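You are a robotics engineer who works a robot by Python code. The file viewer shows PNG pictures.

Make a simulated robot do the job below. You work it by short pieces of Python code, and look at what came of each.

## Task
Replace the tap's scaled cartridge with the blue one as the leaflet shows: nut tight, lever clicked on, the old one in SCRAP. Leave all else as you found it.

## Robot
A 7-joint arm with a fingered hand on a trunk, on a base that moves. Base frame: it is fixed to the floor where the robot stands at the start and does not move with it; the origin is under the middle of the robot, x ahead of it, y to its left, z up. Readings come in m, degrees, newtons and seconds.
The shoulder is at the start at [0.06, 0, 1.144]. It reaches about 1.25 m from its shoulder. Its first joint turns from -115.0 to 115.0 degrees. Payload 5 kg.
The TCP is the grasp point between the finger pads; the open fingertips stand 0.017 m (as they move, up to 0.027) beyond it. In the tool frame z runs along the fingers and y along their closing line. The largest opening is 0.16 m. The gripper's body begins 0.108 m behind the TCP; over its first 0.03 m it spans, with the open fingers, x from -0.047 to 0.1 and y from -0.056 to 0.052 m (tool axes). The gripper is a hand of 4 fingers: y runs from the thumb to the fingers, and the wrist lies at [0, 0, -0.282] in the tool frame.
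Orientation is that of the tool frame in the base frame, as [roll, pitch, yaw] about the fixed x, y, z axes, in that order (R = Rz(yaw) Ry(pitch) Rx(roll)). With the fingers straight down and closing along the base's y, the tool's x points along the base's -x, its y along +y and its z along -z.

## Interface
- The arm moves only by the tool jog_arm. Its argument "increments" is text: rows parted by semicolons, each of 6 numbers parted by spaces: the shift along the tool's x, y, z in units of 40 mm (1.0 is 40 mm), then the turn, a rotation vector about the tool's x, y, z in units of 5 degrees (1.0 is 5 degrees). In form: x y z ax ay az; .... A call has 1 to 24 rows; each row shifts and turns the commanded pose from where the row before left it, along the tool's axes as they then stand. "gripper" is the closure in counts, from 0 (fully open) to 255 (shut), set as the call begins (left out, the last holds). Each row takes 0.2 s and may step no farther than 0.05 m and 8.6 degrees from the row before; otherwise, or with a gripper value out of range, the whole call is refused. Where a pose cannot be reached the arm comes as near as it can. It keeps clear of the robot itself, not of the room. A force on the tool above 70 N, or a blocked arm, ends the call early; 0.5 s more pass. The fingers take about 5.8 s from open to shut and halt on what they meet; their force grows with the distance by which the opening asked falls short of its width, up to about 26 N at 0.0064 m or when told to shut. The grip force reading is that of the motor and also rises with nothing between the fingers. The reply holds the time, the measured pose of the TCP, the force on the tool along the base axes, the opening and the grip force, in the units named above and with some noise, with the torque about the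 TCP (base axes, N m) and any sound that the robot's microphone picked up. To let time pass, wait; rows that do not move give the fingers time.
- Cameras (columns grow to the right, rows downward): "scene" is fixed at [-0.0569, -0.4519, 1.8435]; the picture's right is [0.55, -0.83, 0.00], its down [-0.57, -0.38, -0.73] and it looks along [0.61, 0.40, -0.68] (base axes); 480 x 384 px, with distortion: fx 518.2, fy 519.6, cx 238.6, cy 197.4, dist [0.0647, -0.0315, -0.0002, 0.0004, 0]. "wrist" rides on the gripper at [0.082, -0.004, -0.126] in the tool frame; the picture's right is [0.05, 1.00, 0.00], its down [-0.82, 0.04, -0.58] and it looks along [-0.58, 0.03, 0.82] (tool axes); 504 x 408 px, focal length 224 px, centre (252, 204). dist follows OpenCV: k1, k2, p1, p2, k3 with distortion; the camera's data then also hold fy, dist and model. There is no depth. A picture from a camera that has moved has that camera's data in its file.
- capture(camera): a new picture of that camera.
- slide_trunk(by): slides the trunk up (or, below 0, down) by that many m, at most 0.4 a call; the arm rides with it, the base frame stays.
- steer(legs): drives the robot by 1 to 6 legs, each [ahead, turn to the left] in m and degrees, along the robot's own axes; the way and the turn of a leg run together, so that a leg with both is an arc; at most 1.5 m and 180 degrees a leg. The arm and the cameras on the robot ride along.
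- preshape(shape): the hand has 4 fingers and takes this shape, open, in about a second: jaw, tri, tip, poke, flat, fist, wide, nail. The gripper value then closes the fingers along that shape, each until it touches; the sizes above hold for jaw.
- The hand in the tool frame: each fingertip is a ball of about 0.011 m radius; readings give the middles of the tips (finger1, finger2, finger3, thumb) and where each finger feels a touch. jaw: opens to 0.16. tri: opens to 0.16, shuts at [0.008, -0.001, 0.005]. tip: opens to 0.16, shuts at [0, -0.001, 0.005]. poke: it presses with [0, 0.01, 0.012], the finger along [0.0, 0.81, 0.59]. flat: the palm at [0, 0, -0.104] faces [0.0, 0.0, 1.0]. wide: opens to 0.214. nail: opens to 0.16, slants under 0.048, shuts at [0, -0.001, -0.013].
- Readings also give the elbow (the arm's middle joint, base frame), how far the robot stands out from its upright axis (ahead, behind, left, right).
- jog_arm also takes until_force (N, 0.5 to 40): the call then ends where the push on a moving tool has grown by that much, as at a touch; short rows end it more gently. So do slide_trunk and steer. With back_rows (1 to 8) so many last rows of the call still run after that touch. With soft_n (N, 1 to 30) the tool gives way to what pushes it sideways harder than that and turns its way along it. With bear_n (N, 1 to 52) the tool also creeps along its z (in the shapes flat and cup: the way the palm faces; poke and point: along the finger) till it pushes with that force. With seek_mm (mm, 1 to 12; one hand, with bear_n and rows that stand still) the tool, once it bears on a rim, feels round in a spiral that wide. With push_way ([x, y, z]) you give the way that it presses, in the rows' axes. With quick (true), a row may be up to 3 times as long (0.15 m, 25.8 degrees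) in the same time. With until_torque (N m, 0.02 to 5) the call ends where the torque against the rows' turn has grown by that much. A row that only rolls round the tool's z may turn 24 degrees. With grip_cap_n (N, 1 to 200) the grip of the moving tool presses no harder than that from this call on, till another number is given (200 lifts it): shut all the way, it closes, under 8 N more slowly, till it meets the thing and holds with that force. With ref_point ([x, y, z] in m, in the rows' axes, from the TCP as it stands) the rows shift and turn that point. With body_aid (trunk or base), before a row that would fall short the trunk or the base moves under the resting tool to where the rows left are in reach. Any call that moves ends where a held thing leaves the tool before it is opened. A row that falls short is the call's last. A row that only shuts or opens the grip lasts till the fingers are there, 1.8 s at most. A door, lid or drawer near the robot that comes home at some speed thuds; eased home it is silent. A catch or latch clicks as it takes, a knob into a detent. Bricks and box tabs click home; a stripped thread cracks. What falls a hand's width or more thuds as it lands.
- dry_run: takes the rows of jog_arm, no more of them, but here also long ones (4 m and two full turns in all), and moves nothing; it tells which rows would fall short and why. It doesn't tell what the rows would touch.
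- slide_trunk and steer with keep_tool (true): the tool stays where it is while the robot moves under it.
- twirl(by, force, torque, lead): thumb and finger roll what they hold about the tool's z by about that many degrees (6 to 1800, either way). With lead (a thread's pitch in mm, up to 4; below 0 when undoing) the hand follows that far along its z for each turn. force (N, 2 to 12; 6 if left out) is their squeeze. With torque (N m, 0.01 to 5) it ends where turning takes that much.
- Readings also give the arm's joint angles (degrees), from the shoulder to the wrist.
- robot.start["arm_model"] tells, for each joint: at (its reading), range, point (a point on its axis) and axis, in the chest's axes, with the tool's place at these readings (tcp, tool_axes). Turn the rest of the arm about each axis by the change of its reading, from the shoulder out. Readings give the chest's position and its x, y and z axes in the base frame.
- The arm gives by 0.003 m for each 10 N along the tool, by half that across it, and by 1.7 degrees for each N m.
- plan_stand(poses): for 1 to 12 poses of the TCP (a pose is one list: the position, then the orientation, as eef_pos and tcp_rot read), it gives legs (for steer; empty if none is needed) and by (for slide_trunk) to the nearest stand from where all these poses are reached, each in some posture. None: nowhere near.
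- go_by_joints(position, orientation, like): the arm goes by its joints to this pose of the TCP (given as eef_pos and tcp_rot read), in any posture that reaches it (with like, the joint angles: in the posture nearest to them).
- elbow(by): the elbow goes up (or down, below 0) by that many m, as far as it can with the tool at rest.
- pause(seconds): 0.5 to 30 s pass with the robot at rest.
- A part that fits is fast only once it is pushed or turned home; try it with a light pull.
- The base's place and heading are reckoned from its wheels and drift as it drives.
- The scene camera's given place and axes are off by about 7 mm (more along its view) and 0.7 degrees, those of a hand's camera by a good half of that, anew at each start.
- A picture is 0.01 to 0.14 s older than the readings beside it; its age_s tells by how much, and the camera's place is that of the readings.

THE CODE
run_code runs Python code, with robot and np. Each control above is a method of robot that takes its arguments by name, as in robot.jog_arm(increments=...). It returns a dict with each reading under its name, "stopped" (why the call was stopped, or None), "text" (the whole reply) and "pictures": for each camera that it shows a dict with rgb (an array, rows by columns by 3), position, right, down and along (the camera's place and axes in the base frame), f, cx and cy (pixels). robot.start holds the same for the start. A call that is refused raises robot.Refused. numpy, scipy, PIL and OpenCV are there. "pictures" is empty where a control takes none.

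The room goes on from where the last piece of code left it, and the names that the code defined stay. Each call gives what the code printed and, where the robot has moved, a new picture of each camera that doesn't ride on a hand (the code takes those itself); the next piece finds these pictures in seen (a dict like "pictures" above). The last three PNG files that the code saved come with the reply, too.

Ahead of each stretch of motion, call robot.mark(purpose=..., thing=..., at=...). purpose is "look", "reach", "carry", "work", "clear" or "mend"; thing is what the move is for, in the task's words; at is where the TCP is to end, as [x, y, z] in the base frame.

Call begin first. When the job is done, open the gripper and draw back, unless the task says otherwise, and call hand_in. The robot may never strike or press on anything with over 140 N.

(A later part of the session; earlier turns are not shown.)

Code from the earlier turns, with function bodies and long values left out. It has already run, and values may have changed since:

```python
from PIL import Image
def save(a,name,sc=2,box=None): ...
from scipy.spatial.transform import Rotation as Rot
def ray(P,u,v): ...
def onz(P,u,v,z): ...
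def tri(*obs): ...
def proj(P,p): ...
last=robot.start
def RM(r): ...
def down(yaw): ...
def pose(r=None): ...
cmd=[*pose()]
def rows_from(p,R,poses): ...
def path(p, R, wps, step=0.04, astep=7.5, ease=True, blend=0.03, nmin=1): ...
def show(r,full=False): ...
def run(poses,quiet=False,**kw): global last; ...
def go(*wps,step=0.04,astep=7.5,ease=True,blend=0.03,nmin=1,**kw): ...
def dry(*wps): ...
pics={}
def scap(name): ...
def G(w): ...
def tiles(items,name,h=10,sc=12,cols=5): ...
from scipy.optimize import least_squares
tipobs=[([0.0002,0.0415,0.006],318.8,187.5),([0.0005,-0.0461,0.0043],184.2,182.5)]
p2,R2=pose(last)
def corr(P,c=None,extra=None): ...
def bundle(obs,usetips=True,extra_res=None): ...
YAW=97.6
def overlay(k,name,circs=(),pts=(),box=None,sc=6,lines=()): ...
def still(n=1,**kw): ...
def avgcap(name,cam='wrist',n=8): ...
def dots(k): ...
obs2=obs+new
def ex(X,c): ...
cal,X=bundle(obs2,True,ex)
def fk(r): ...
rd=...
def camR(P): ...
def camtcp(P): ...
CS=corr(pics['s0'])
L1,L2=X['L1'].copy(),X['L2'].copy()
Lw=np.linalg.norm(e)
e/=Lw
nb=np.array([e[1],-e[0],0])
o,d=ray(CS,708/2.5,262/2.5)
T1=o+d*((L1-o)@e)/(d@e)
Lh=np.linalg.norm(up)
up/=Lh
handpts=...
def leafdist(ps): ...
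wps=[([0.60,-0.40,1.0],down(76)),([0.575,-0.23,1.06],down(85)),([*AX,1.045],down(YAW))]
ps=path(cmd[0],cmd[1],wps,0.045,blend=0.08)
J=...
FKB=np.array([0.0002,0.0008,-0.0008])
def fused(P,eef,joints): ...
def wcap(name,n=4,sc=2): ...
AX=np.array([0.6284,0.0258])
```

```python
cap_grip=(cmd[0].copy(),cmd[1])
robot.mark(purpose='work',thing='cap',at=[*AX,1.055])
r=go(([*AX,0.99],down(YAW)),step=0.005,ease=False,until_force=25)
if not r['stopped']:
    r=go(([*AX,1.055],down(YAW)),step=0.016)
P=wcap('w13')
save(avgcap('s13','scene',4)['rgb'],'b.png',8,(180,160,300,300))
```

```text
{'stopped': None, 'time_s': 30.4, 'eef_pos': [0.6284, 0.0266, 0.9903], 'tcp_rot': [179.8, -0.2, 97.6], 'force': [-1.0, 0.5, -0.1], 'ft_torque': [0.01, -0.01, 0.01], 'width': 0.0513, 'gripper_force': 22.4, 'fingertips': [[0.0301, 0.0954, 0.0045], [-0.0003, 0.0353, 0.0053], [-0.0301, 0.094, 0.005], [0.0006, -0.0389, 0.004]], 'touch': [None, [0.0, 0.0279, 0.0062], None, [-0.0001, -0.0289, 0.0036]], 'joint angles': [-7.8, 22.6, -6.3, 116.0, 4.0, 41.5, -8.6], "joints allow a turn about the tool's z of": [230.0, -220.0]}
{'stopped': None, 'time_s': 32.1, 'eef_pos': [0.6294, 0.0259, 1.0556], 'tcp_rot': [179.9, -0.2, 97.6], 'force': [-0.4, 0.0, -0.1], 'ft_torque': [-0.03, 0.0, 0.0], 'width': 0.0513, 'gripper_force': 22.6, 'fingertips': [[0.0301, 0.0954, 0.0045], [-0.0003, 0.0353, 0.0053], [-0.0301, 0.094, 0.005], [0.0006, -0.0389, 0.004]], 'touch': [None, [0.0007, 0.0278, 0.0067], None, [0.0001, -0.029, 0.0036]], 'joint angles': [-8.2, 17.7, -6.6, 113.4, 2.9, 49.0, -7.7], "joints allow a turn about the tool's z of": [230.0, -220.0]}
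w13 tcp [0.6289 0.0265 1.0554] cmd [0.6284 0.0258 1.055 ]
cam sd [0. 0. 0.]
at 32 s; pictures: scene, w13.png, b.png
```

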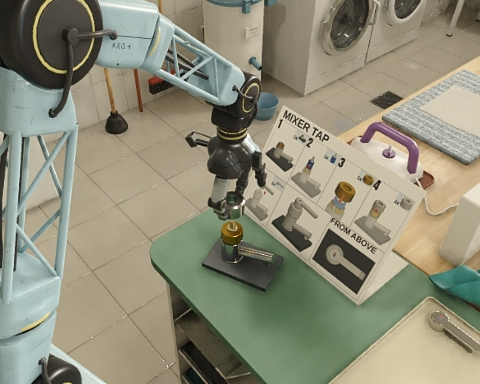

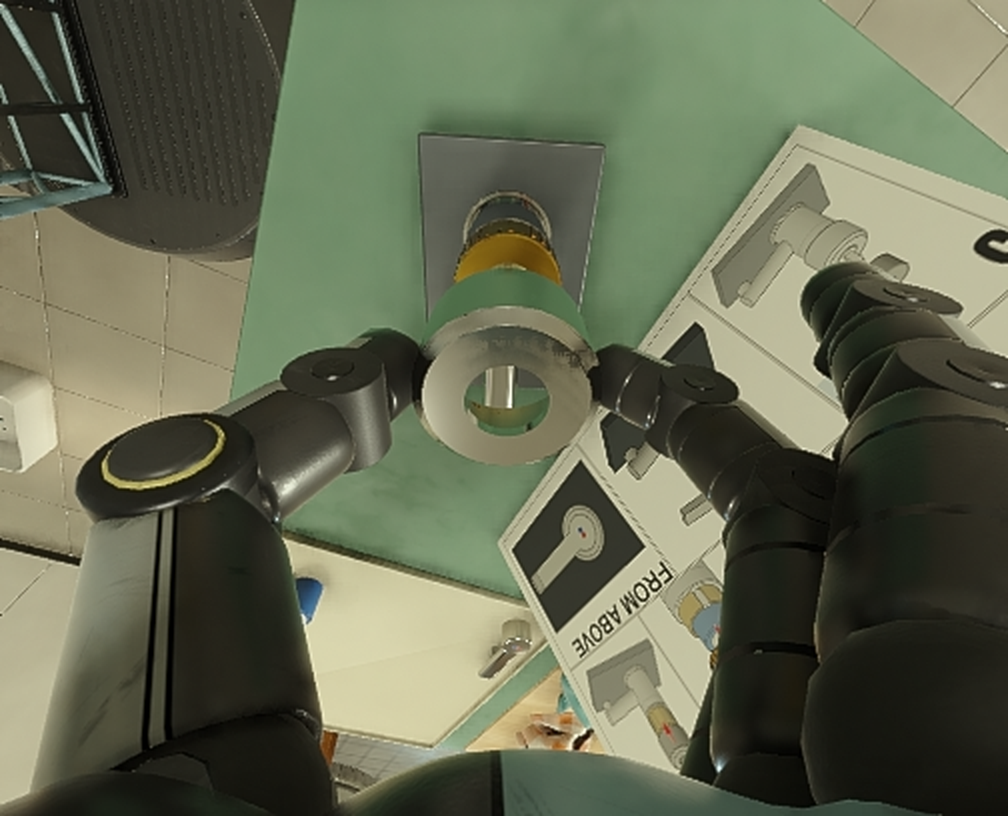

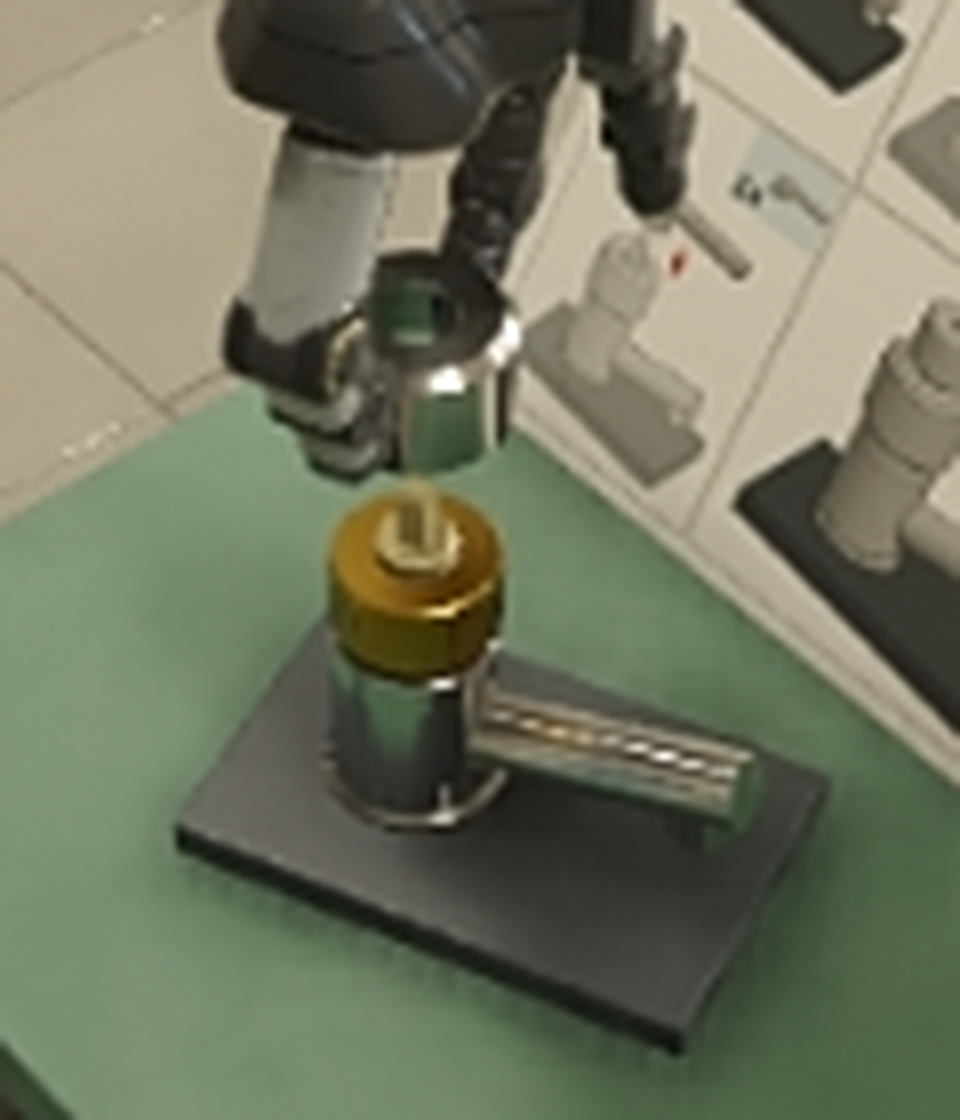

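```python
CAP=np.array([0.49,-0.255])
robot.mark(purpose='carry',thing='cap',at=[*CAP,0.892])
wps=[([0.585,-0.06,1.05],down(95)),([*CAP,0.96],down(90)),([*CAP,0.904],down(90))]
ps=path(cmd[0],cmd[1],wps,0.04,blend=0.04); print(leafdist(ps))
r=run(ps)
r=go(([*CAP,0.882],down(90)),step=0.0025,ease=False,until_force=2.5)
print(r['text'])
P=wcap('w14')
```

```text
0.07042598280788417
{'stopped': None, 'time_s': 34.9, 'eef_pos': [0.4895, -0.2543, 0.9056], 'tcp_rot': [179.9, 0.2, 89.8], 'force': [1.0, 0.8, -0.4], 'ft_torque': [0.01, -0.02, -0.01], 'width': 0.0513, 'gripper_force': 22.7, 'fingertips': [[0.0301, 0.0954, 0.0045], [-0.0003, 0.0353, 0.0053], [-0.0301, 0.094, 0.005], [0.0006, -0.0389, 0.004]], 'touch': [None, [0.0002, 0.0275, 0.0056], None, [-0.0002, -0.0297, 0.0038]], 'joint angles': [20.5, 25.7, -11.6, 127.8, 10.8, 27.3, -40.5], "joints allow a turn about the tool's z of": [260.0, -200.0]}
{'stopped': "stopped in row 9: the force on the tool changed by as much as was asked; the commanded pose now lies on the row's line, as far along as the tool got", 'time_s': 37.4, 'eef_pos': [0.4906, -0.2544, 0.8848], 'tcp_rot': [179.8, 0.2, 89.8], 'force': [-0.3, 0.0, 0.4], 'ft_torque': [-0.03, -0.02, 0.01], 'width': 0.0513, 'gripper_force': 23.0, 'fingertips': [[0.0301, 0.0954, 0.0045], [-0.0003, 0.0353, 0.0053], [-0.0301, 0.094, 0.005], [0.0006, -0.0389, 0.004]], 'touch': [None, [-0.0003, 0.0279, 0.0058], None, [0.0001, -0.0293, 0.004]], 'joint angles': [21.4, 27.7, -10.6, 128.0, 11.7, 25.0, -41.3], "joints allow a turn about the tool's z of": [260.0, -200.0], 'stopped in row 9': "the force on the tool changed by as much as was asked; the commanded pose now lies on the row's line, as far along as the tool got"}
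time_s: 37.4
eef_pos: [0.4906, -0.2544, 0.8848]
tcp_rot: [179.8, 0.2, 89.8]
force: [-0.3, 0.0, 0.4]
ft_torque: [-0.03, -0.02, 0.01]
width: 0.0513
gripper_force: 23.0
shape: tip
fingertips: [[0.0301, 0.0954, 0.0045], [-0.0003, 0.0353, 0.0053], [-0.0301, 0.094, 0.005], [0.0006, -0.0389, 0.004]]
touch: [-, [-0.0003, 0.0279, 0.0058], -, [0.0001, -0.0293, 0.004]]
joint angles: [21.4, 27.7, -10.6, 128.0, 11.7, 25.0, -41.3]
elbow: [0.306, -0.1045, 1.5683]
joints allow a turn about the tool's z of: [260.0, -200.0]
trunk travel left (down, up): [-0.499, 0.491]
robot x, y, heading: [0.0005, 0.0014, -0.2]
stands out: [0.599, 0.31, 0.35, 0.35]
chest position: [-0.0009, -0.0002, 1.1439]
chest axes: [[1.0, 0.0, 0.0], [0.0, 1.0, 0.0], [0.0, 0.0, 1.0]]
stopped in row 9: the force on the tool changed by as much as was asked; the commanded pose now lies on the row's line, as far along as the tool got
w14 tcp [ 0.4904 -0.2544  0.8848] cmd [ 0.4906 -0.2544  0.8848]
at 37 s; pictures: scene, w14.png
```

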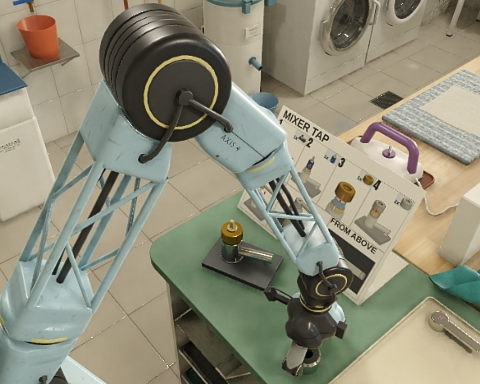

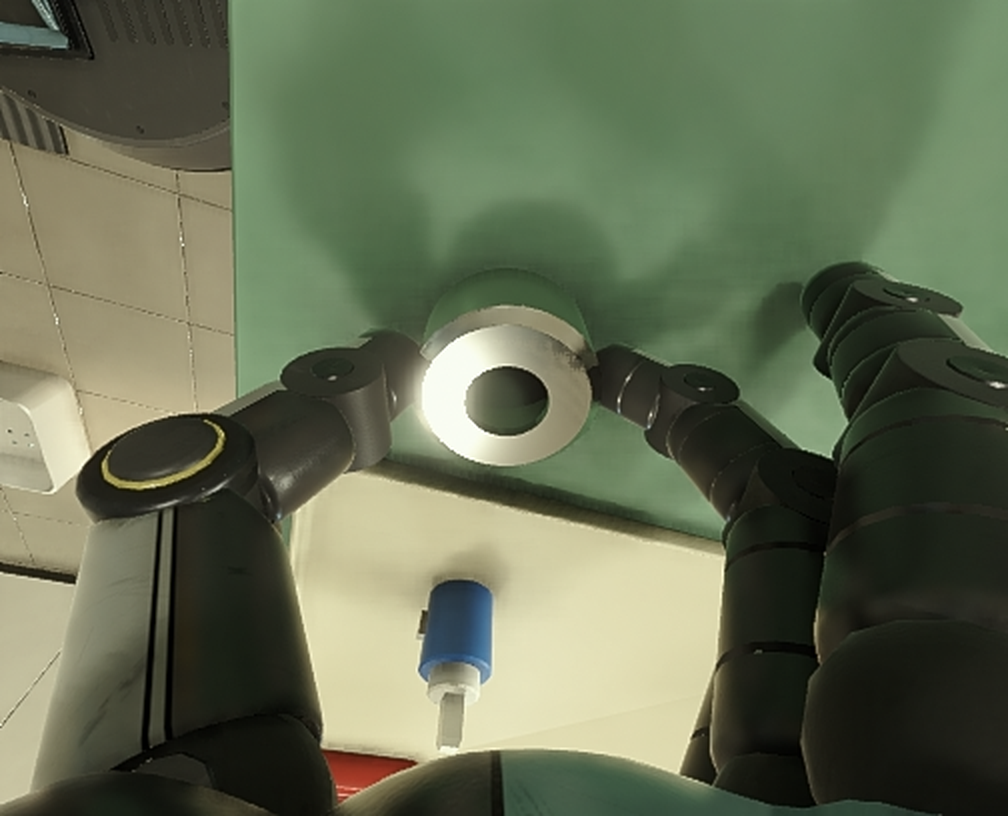

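```python
cmd[0]=np.r_[CAP,0.8848]; cmd[1]=down(90); cap_park=(cmd[0].copy(),cmd[1])
import re
def run(poses,quiet=False,**kw):
    global last
    for i in range(0,len(poses),24):
        ch=poses[i:i+24]; st=(cmd[0].copy(),cmd[1])
        r=robot.jog_arm(increments=rows_from(cmd[0],cmd[1],ch),**kw); last=r
        if r['stopped']:
            m=re.search(r'row (\d+)',r['stopped']); p,R=pose(r)
            if m and "row's line" in r['stopped']:
                j=int(m.group(1))-1; a=([st]+ch)[j]; b=ch[j]; d=b[0]-a[0]; rv=(a[1].inv()*b[1]).as_rotvec()
                cmd[0]=a[0]+d*((p-a[0])@d)/(d@d) if d@d>1e-10 else a[0].copy()
                cmd[1]=a[1]*Rot.from_rotvec(rv*((a[1].inv()*R).as_rotvec()@rv)/(rv@rv)) if rv@rv>1e-8 else a[1]
            else: cmd[0],cmd[1]=p,R
            break
        cmd[0],cmd[1]=np.array(ch[-1][0],float),ch[-1][1]
        if any(k in kw for k in('soft_n','seek_mm')): cmd[0],cmd[1]=pose(r)
        elif 'bear_n' in kw: cmd[0][2]=r['eef_pos'][2]
    if not quiet: show(r)
    return r
robot.mark(purpose='clear',thing='cap',at=[*CAP,0.95])
r=still(1,gripper=G(0.07))
r=go(([*CAP,0.955],down(90)),step=0.03)
P=wcap('w15')
save(np.rot90(P['rgb'][210:380,140:320],2),'a.png',6)
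save(np.rot90(pics['w14']['rgb'][270:400,160:290],2),'b.png',7)
```

```text
{'stopped': None, 'time_s': 39.1, 'eef_pos': [0.4906, -0.2543, 0.8846], 'tcp_rot': [179.9, 0.2, 89.8], 'force': [-0.6, -0.8, 0.4], 'mean force': [-0.22, -0.09, 0.47], 'ft_torque': [-0.01, -0.01, 0.0], 'width': 0.0714, 'gripper_force': 0.1, 'fingertips': [[0.0301, 0.1238, -0.0141], [0.0005, 0.0458, 0.0064], [-0.0302, 0.1232, -0.0136], [-0.0004, -0.0486, 0.004]], 'joint angles': [21.4, 27.8, -10.6, 127.9, 11.6, 25.0, -41.2], "joints allow a turn about the tool's z of": [260.0, -200.0]}
{'stopped': None, 'time_s': 40.4, 'eef_pos': [0.49, -0.2533, 0.9547], 'tcp_rot': [179.9, 0.2, 89.8], 'force': [-0.6, -0.4, -0.4], 'ft_torque': [-0.02, -0.01, -0.01], 'width': 0.0714, 'gripper_force': 0.0, 'fingertips': [[0.0301, 0.1238, -0.0141], [0.0005, 0.0458, 0.0064], [-0.0302, 0.1252, -0.0151], [-0.0004, -0.0486, 0.004]], 'joint angles': [19.0, 20.3, -13.2, 126.9, 8.3, 33.3, -38.2], "joints allow a turn about the tool's z of": [260.0, -200.0]}
w15 tcp [ 0.4905 -0.2538  0.955 ] cmd [ 0.49  -0.255  0.955]
at 40 s; pictures: scene, w15.png, a.png, b.png
```

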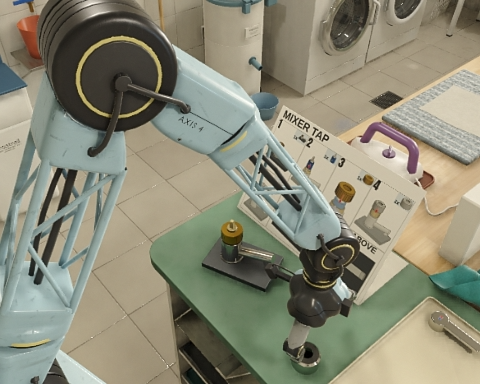

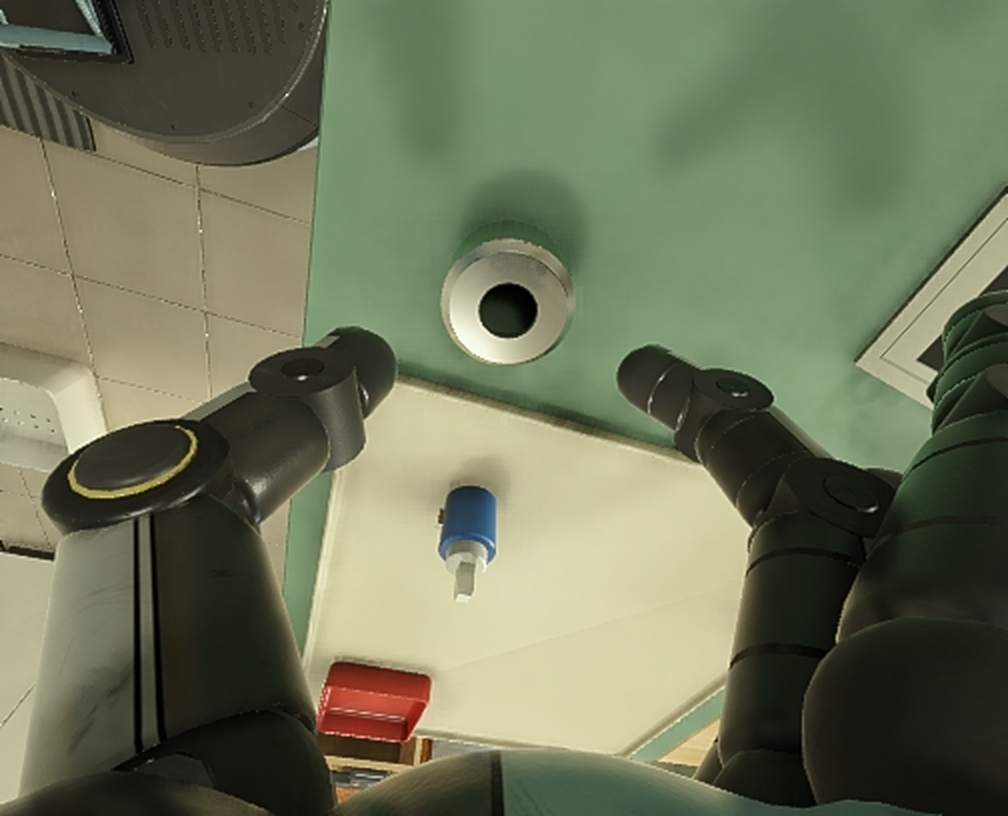

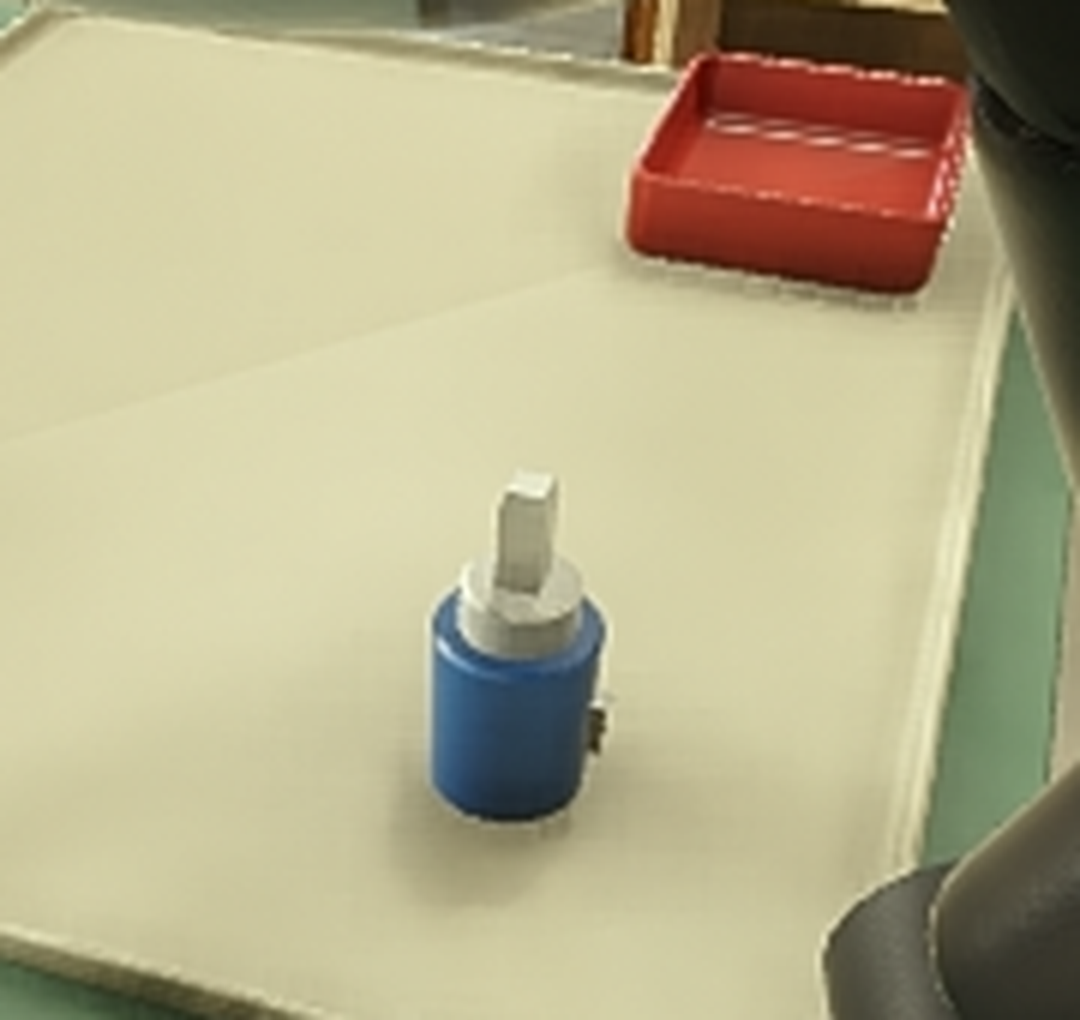

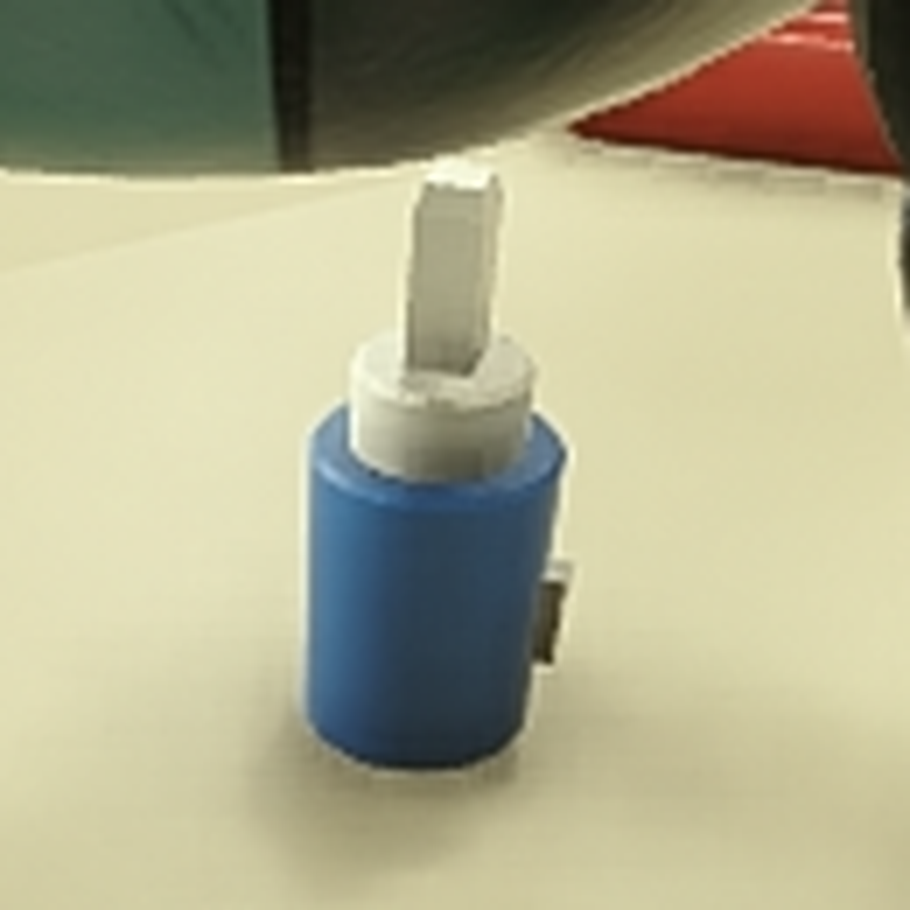

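```python
wps=[([0.53,-0.17,1.04],down(35)),([*AX,1.04],down(-60))]
ps=path(cmd[0],cmd[1],wps,0.045,astep=8.4,blend=0.08); print(leafdist(ps),len(ps), leafdist([(np.r_[AX,0.962],down(a)) for a in range(0,360,10)]))
robot.mark(purpose='reach',thing='nut',at=[*AX,0.963])
r=run(ps,gripper=G(0.066))
P=wcap('w16')
cs=[([*AX,0.972],0.025),([*AX,0.945],0.025),([*AX,0.979],0.012)]
overlay('w16','a.png',cs,pts=[[*AX,1.0]],box=(200,90,310,200),sc=8)
overlay('s13','b.png',cs,pts=[[*AX,1.0]],box=(208,208,258,268),sc=14)
```

```text
0.09783212717678505 20 0.03869157628479755
{'stopped': None, 'time_s': 45.1, 'eef_pos': [0.6282, 0.0272, 1.0396], 'tcp_rot': [-179.8, 0.0, -60.1], 'force': [0.1, -0.4, -0.3], 'ft_torque': [0.03, -0.01, -0.01], 'width': 0.0652, 'gripper_force': 0.0, 'fingertips': [[0.0301, 0.1238, -0.0141], [-0.0002, 0.0427, 0.0065], [-0.0303, 0.1213, -0.012], [0.0002, -0.0461, 0.0047]], 'joint angles': [-32.6, 22.1, -36.1, 114.2, 17.3, 48.8, 137.1], "joints allow a turn about the tool's z of": [80.0, -360.0]}
w16 tcp [0.6286 0.0272 1.0395] cmd [0.6284 0.0258 1.04  ]
at 45 s; pictures: scene, w16.png, a.png, b.png
```

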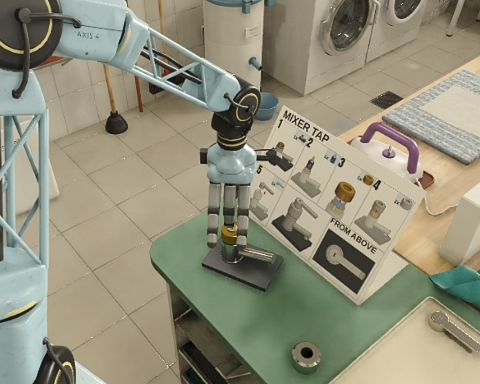

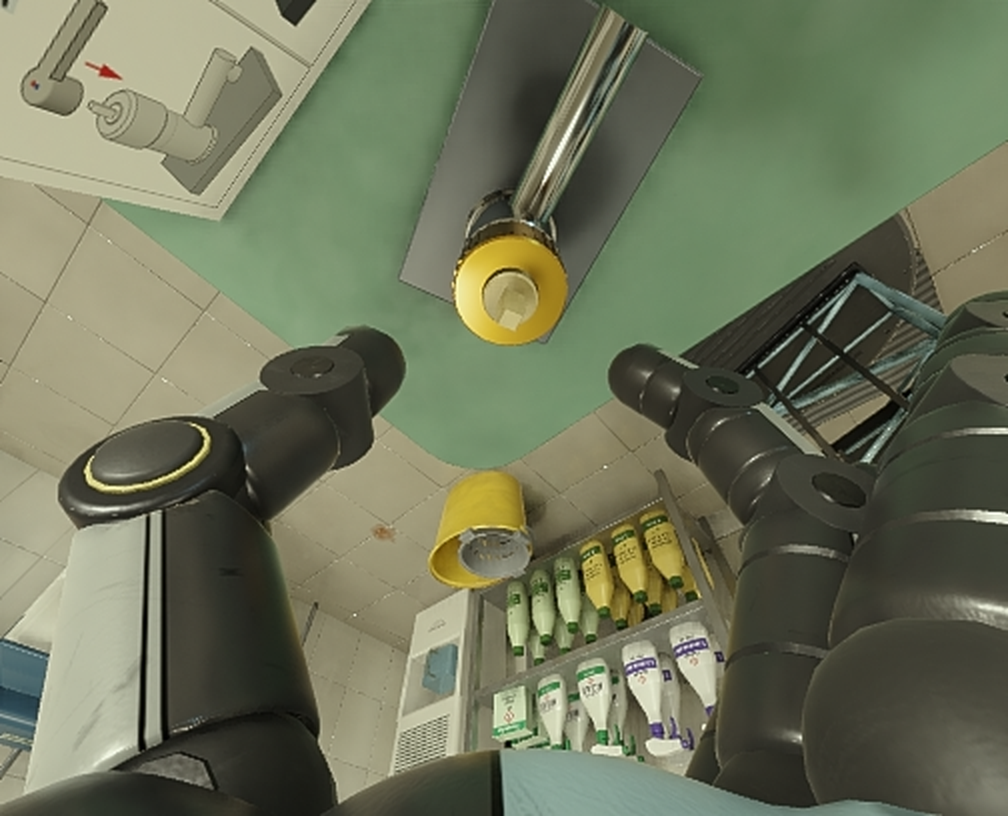

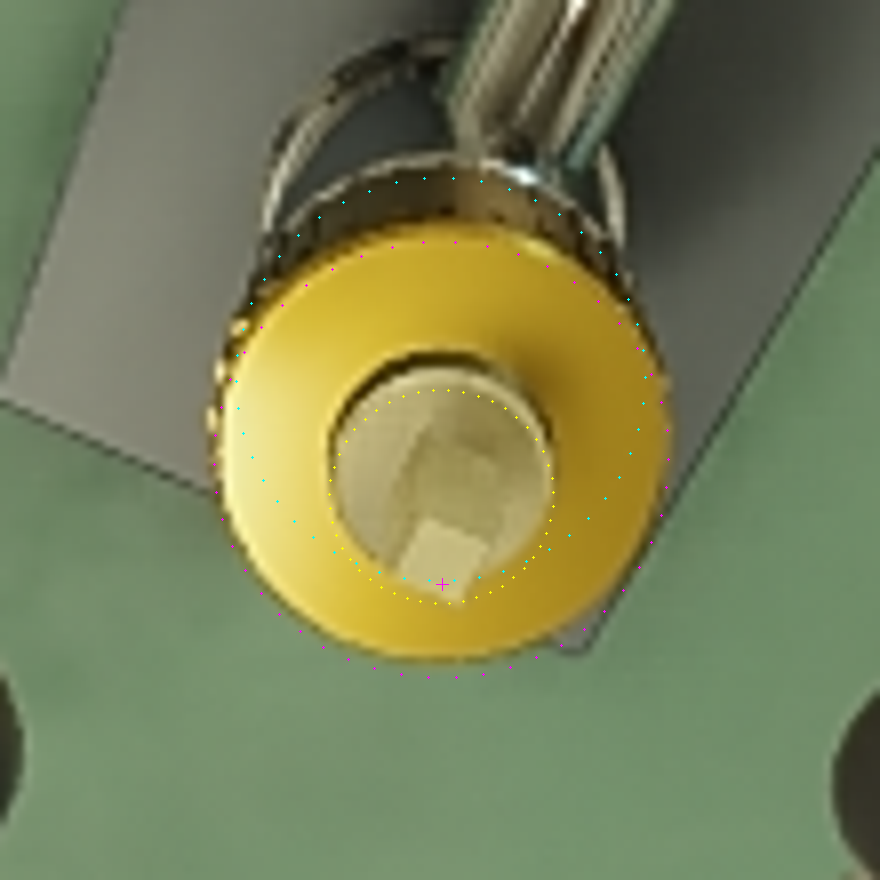

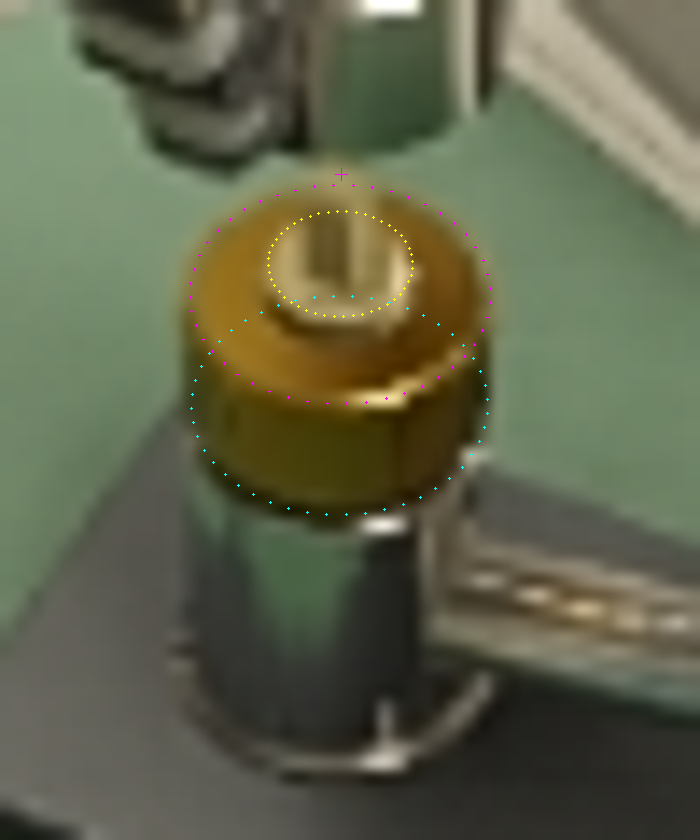

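```python
new3=[('w16','stem',255.3,160.2),('w10','stem',253.5,161.9),('w11','stem',253.3,222),('s0','stem',232.2,220.6),('w16','A',273,172),('w16','B',199,139.5),('w16','C',352,37.5),('w16','L1',110.3,110),
('w10','A',207.3,68.5),('w10','B',304.2,74.7),('w10','C',215,195.5),('w10','D',285,198.7),('w10','L1',404.5,63.2),('w10','L2',248.3,275.3),
('w11','A',190.5,74.3),('w11','B',321.8,82.3),('w11','C',205.3,231),('w11','D',291.7,232.7),('w11','L1',456,67.3),('w11','L2',247.3,312.3),('w7','peg',253.5,149.75),('w15','L2',427.3,181.8)]
tiles(new3,'a.png',cols=6,sc=10)
```

```text
at 45 s; pictures: a.png
```

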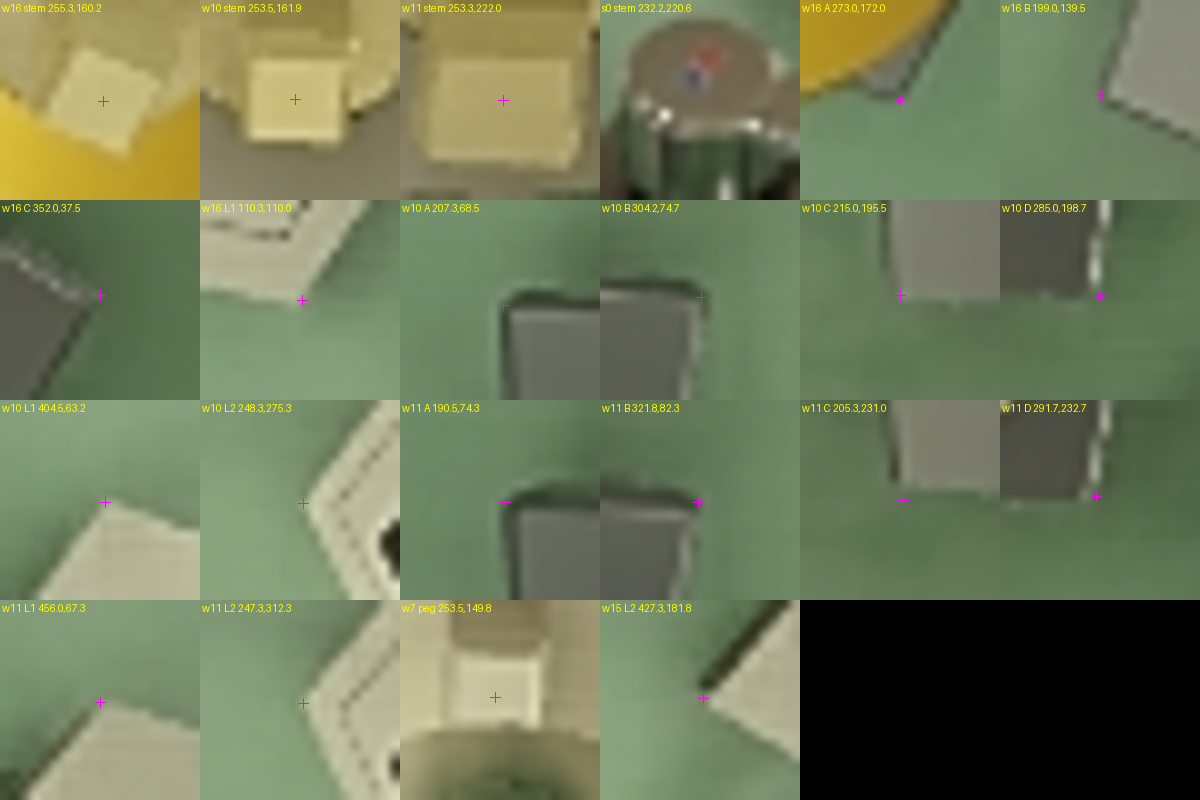

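```python
fix={('w11','stem'):(253.3,223.0),('w11','C'):(204.6,229.8),('w10','C'):(214.3,196),('w16','C'):(351.6,37.7),('w11','A'):(190.5,74.7),('w11','B'):(321.8,82.8)}
new3=[(k,n,*fix.get((k,n),(u,v))) for k,n,u,v in new3]
obs3=obs2+new3
def bundle(obs,extra_res=None):
    names=sorted({o[1] for o in obs}); views=sorted({o[0] for o in obs if o[0][0]=='w'})
    X0=np.array([tri(*[(corr(pics[k]),u,v) for k,n,u,v in obs if n==nm])[0] for nm in names])
    nv=len(views)
    def res(x):
        c=x[:12]; ev=x[12:12+6*nv].reshape(-1,6); X=dict(zip(names,x[12+6*nv:].reshape(-1,3)))
        C={k:corr(pics[k],c,ev[views.index(k)] if k in views else None) for k in {o[0] for o in obs}}
        r=[(proj(C[k],X[n])-[u,v])/(0.25 if n in('red','blue','stem','bstem') else 0.5) for k,n,u,v in obs]
        r.append(c/np.r_[.005,.005,.008,[np.radians(.6)]*3,.003,.003,.005,[np.radians(.4)]*3])
        r.append((ev/np.r_[[.0005]*3,[np.radians(.07)]*3]).ravel())
        r.append(np.array([X[a][2]-X['A'][2] for a in 'BCD']+[X['L1'][2]-X['L2'][2],X['red'][2]-X['blue'][2]])/0.0004)
        r.append(((X['red']+X['blue'])/2-X['stem'])[:2]/0.0004)
        for t,u,v in tipobs: r.append((proj(corr(pics['w2'],c),pics['w2']['tcp']+R2.apply(t))-[u,v])/2.0)
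        if extra_res: r.append(extra_res(X,c))
        return np.concatenate(r)
    s=least_squares(res,np.r_[cal,np.zeros(6*nv),X0.ravel()],x_scale=0.001)
    sd=np.sqrt(np.diag(np.linalg.inv(s.jac.T@s.jac)))
    X=dict(zip(names,s.x[12+6*nv:].reshape(-1,3)))
    print('cost',s.cost,'cal',s.x[:12],'sd',sd[6:12])
    for n,q in zip(names,sd[12+6*nv:].reshape(-1,3)): print(n,X[n],q)
    return s.x[:12],X
cal,X=bundle(obs3)
cs=[([*X['stem'][:2],0.969],0.025),([*X['stem'][:2],0.942],0.025),([*X['stem'][:2],0.976],0.012)]
overlay('w16','a.png',cs,pts=[X['stem']],box=(200,90,310,200),sc=8)
overlay('s13','b.png',cs,pts=[X['stem']],box=(208,208,258,268),sc=14)
```

```text
cost 28.06596208645278 cal [-0.0007 -0.0029 -0.0039  0.0017 -0.0028 -0.0179 -0.0021  0.0041  0.0075
  0.0026 -0.0033 -0.0028] sd [0.0004 0.0009 0.0014 0.0018 0.0016 0.0016]
A [0.5677 0.0718 0.875 ] [0.0004 0.0004 0.0018]
B [0.6754 0.0863 0.875 ] [0.0004 0.0004 0.0018]
C [ 0.5904 -0.0952  0.875 ] [0.0005 0.0006 0.0018]
D [ 0.6988 -0.0807  0.8748] [0.0006 0.0007 0.0018]
E1 [ 0.6316 -0.0697  1.0039] [0.0005 0.0009 0.0018]
E2 [ 0.6512 -0.0672  1.0035] [0.0006 0.0009 0.0018]
L1 [0.7848 0.1175 0.866 ] [0.0006 0.0005 0.0018]
L2 [ 0.6784 -0.2881  0.8659] [0.0008 0.0008 0.0018]
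blue [0.6254 0.0253 1.0069] [0.0003 0.0004 0.0016]
peg [ 0.7318 -0.4498  0.8798] [0.0006 0.0009 0.0022]
red [0.6316 0.0261 1.0069] [0.0003 0.0004 0.0016]
stem [0.6288 0.0258 0.9968] [0.0003 0.0003 0.0016]
at 45 s; pictures: a.png, b.png
```

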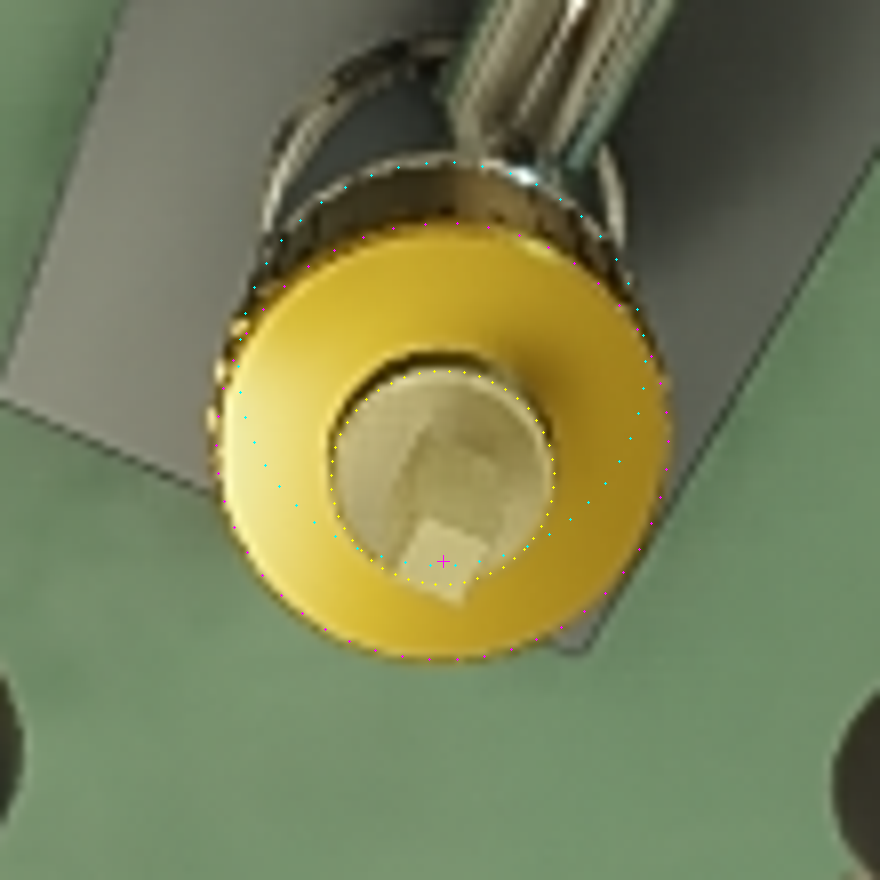

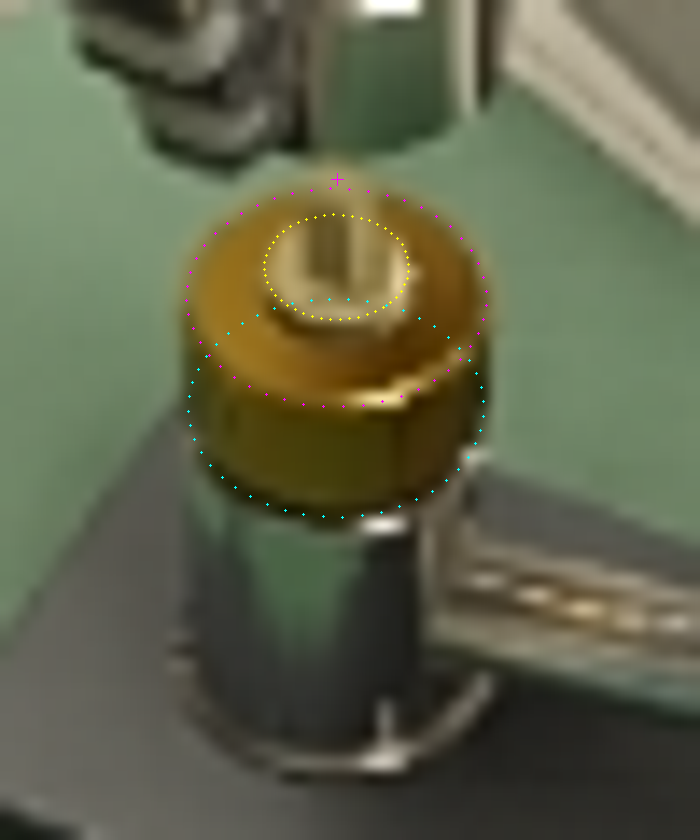

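```python
AXM=np.array([0.6286,0.0257]); AX=np.array([0.6284,0.0249])
r=go(([*AX,0.962],down(-60)),step=0.022)
r=still(1,gripper=G(0.036))
P=wcap('w17')
```

```text
{'stopped': None, 'time_s': 46.5, 'eef_pos': [0.6287, 0.0258, 0.9628], 'tcp_rot': [-179.8, 0.0, -60.0], 'force': [0.1, 0.8, -0.3], 'ft_torque': [-0.01, -0.02, 0.01], 'width': 0.0652, 'gripper_force': 0.1, 'fingertips': [[0.0301, 0.1238, -0.0141], [-0.0002, 0.0427, 0.0065], [-0.0303, 0.1213, -0.012], [0.0002, -0.0461, 0.0047]], 'joint angles': [-29.0, 28.3, -32.3, 116.8, 22.9, 40.9, 132.2], "joints allow a turn about the tool's z of": [70.0, -360.0]}
{'stopped': None, 'time_s': 48.5, 'eef_pos': [0.6287, 0.0259, 0.9624], 'tcp_rot': [180.0, 0.0, -60.0], 'force': [-0.9, -0.4, -0.4], 'mean force': [-0.6, -0.41, -0.12], 'ft_torque': [-0.03, 0.06, 0.01], 'width': 0.045, 'gripper_force': 26.3, 'fingertips': [[0.0297, 0.1034, 0.0021], [0.0008, 0.0319, 0.0064], [-0.0297, 0.1023, 0.0018], [0.0003, -0.0343, 0.0028]], 'touch': [None, [0.0004, 0.0243, 0.006], None, [-0.0004, -0.0237, 0.0029]], 'joint angles': [-29.1, 28.3, -32.4, 116.8, 22.8, 41.0, 132.3], "joints allow a turn about the tool's z of": [70.0, -360.0]}
w17 tcp [0.629  0.0262 0.9622] cmd [0.6284 0.0249 0.962 ]
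at 49 s; pictures: scene, w17.png
```

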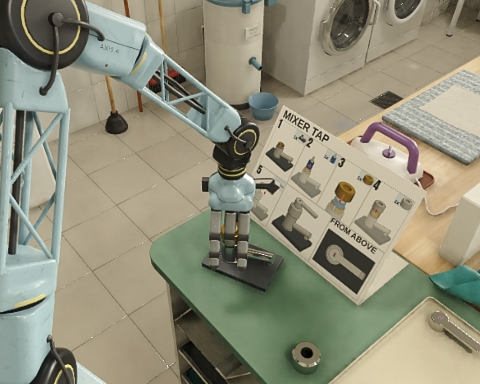

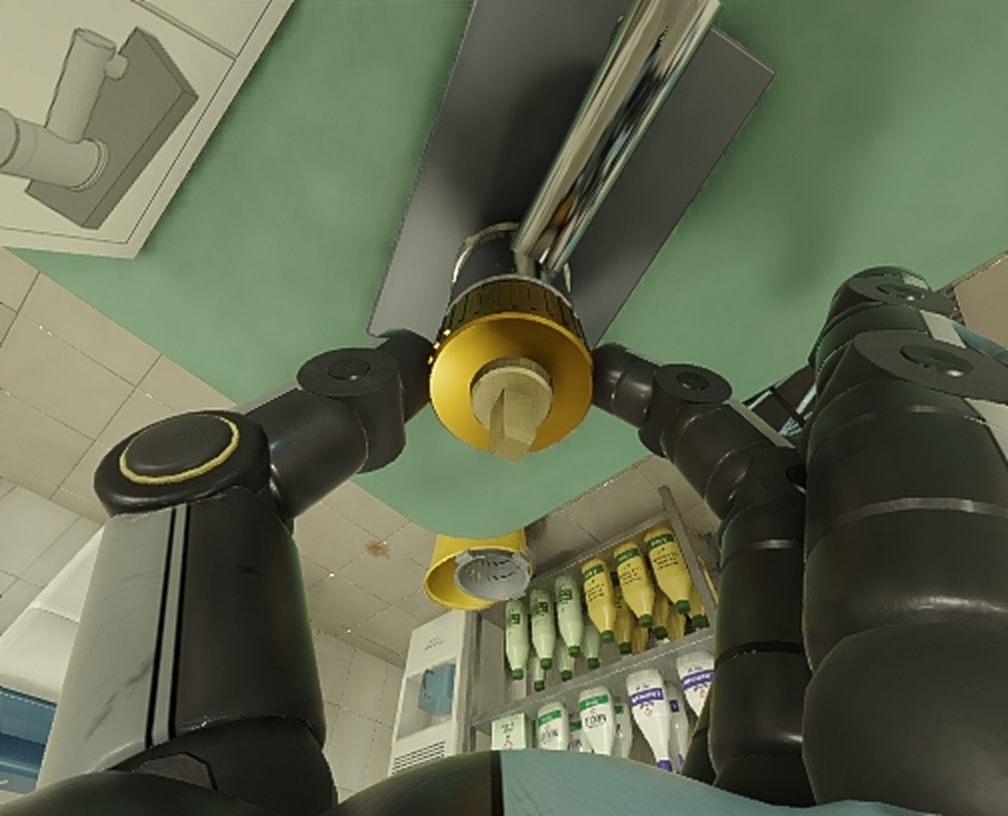

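```python
yaw=-60.
def turn(by,dz=0,astep=8,ease=True,**kw):
    global yaw
    n=int(np.ceil(abs(by)/astep))
    while True:
        w=np.ones(n)
        if ease and n>=4: w[0]=.5; w[-1]=.5
        if abs(by)/w.sum()<=astep+1e-6: break
        n+=1
    s=np.cumsum(w)/w.sum(); p0=cmd[0].copy(); y0=yaw
    r=run([(p0+[0,0,dz*f],down(y0+by*f)) for f in s],quiet=True,**kw)
    if r['stopped']:
        m=re.search(r'row (\d+)',r['stopped']); g=y0+by*s[min(int(m.group(1)),n)-1] if m else y0+by/2
        a=cmd[1].as_euler('xyz',degrees=True)[2]; yaw=g+(a-g+180)%360-180
    else: yaw=y0+by
    brief(r); return r
def brief(r):
    print('yaw %.1f'%yaw,'cmd',cmd[0],{k:r[k] for k in('time_s','eef_pos','tcp_rot','force','mean force','ft_torque','width','gripper_force','touch','heard','stopped','joint angles') if k in r and r[k] is not None},'tips',r['fingertips'][1],r['fingertips'][3])
robot.mark(purpose='work',thing='nut',at=[*AX,0.964])
r=turn(8,astep=4,until_torque=1.5)
P=wcap('w18')
if not r['stopped']: r=turn(32,0.0002,astep=8,until_torque=1.5)
P=wcap('w19')
out=Image.new('RGB',(1200,500))
for i,k in enumerate(('w17','w18','w19')): out.paste(Image.fromarray(pics[k]['rgb']).crop((205,120,305,245)).resize((400,500),Image.LANCZOS),(400*i,0))
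out.save('a.png')
```

```text
yaw -52.0 cmd [0.6284 0.0249 0.962 ] {'time_s': 49.3, 'eef_pos': [0.6286, 0.026, 0.9623], 'tcp_rot': [179.8, 0.0, -52.2], 'force': [-2.1, -1.4, 0.1], 'ft_torque': [0.0, -0.01, -0.02], 'width': 0.0454, 'gripper_force': 26.4, 'touch': [None, [0.0002, 0.0243, 0.006], None, [-0.0003, -0.0243, 0.0029]], 'joint angles': [-27.7, 28.0, -30.6, 116.6, 21.2, 40.8, 125.8]} tips [0.0008, 0.0319, 0.0064] [0.0003, -0.0343, 0.0028]
w18 tcp [0.6292 0.0262 0.9625] cmd [0.6284 0.0249 0.962 ]
yaw -20.0 cmd [0.6284 0.0249 0.9622] {'time_s': 50.5, 'eef_pos': [0.6283, 0.0259, 0.9624], 'tcp_rot': [179.9, -0.4, -20.0], 'force': [-2.2, 0.1, 1.1], 'ft_torque': [-0.05, 0.02, -0.01], 'width': 0.045, 'gripper_force': 26.0, 'touch': [None, [-0.0001, 0.0248, 0.0061], None, [-0.0004, -0.0233, 0.0031]], 'joint angles': [-21.6, 26.4, -22.9, 117.0, 15.6, 39.3, 98.8]} tips [0.0008, 0.0319, 0.0064] [0.0003, -0.0343, 0.0028]
w19 tcp [0.6284 0.0266 0.9625] cmd [0.6284 0.0249 0.9622]
at 51 s; pictures: scene, w18.png, w19.png, a.png
```

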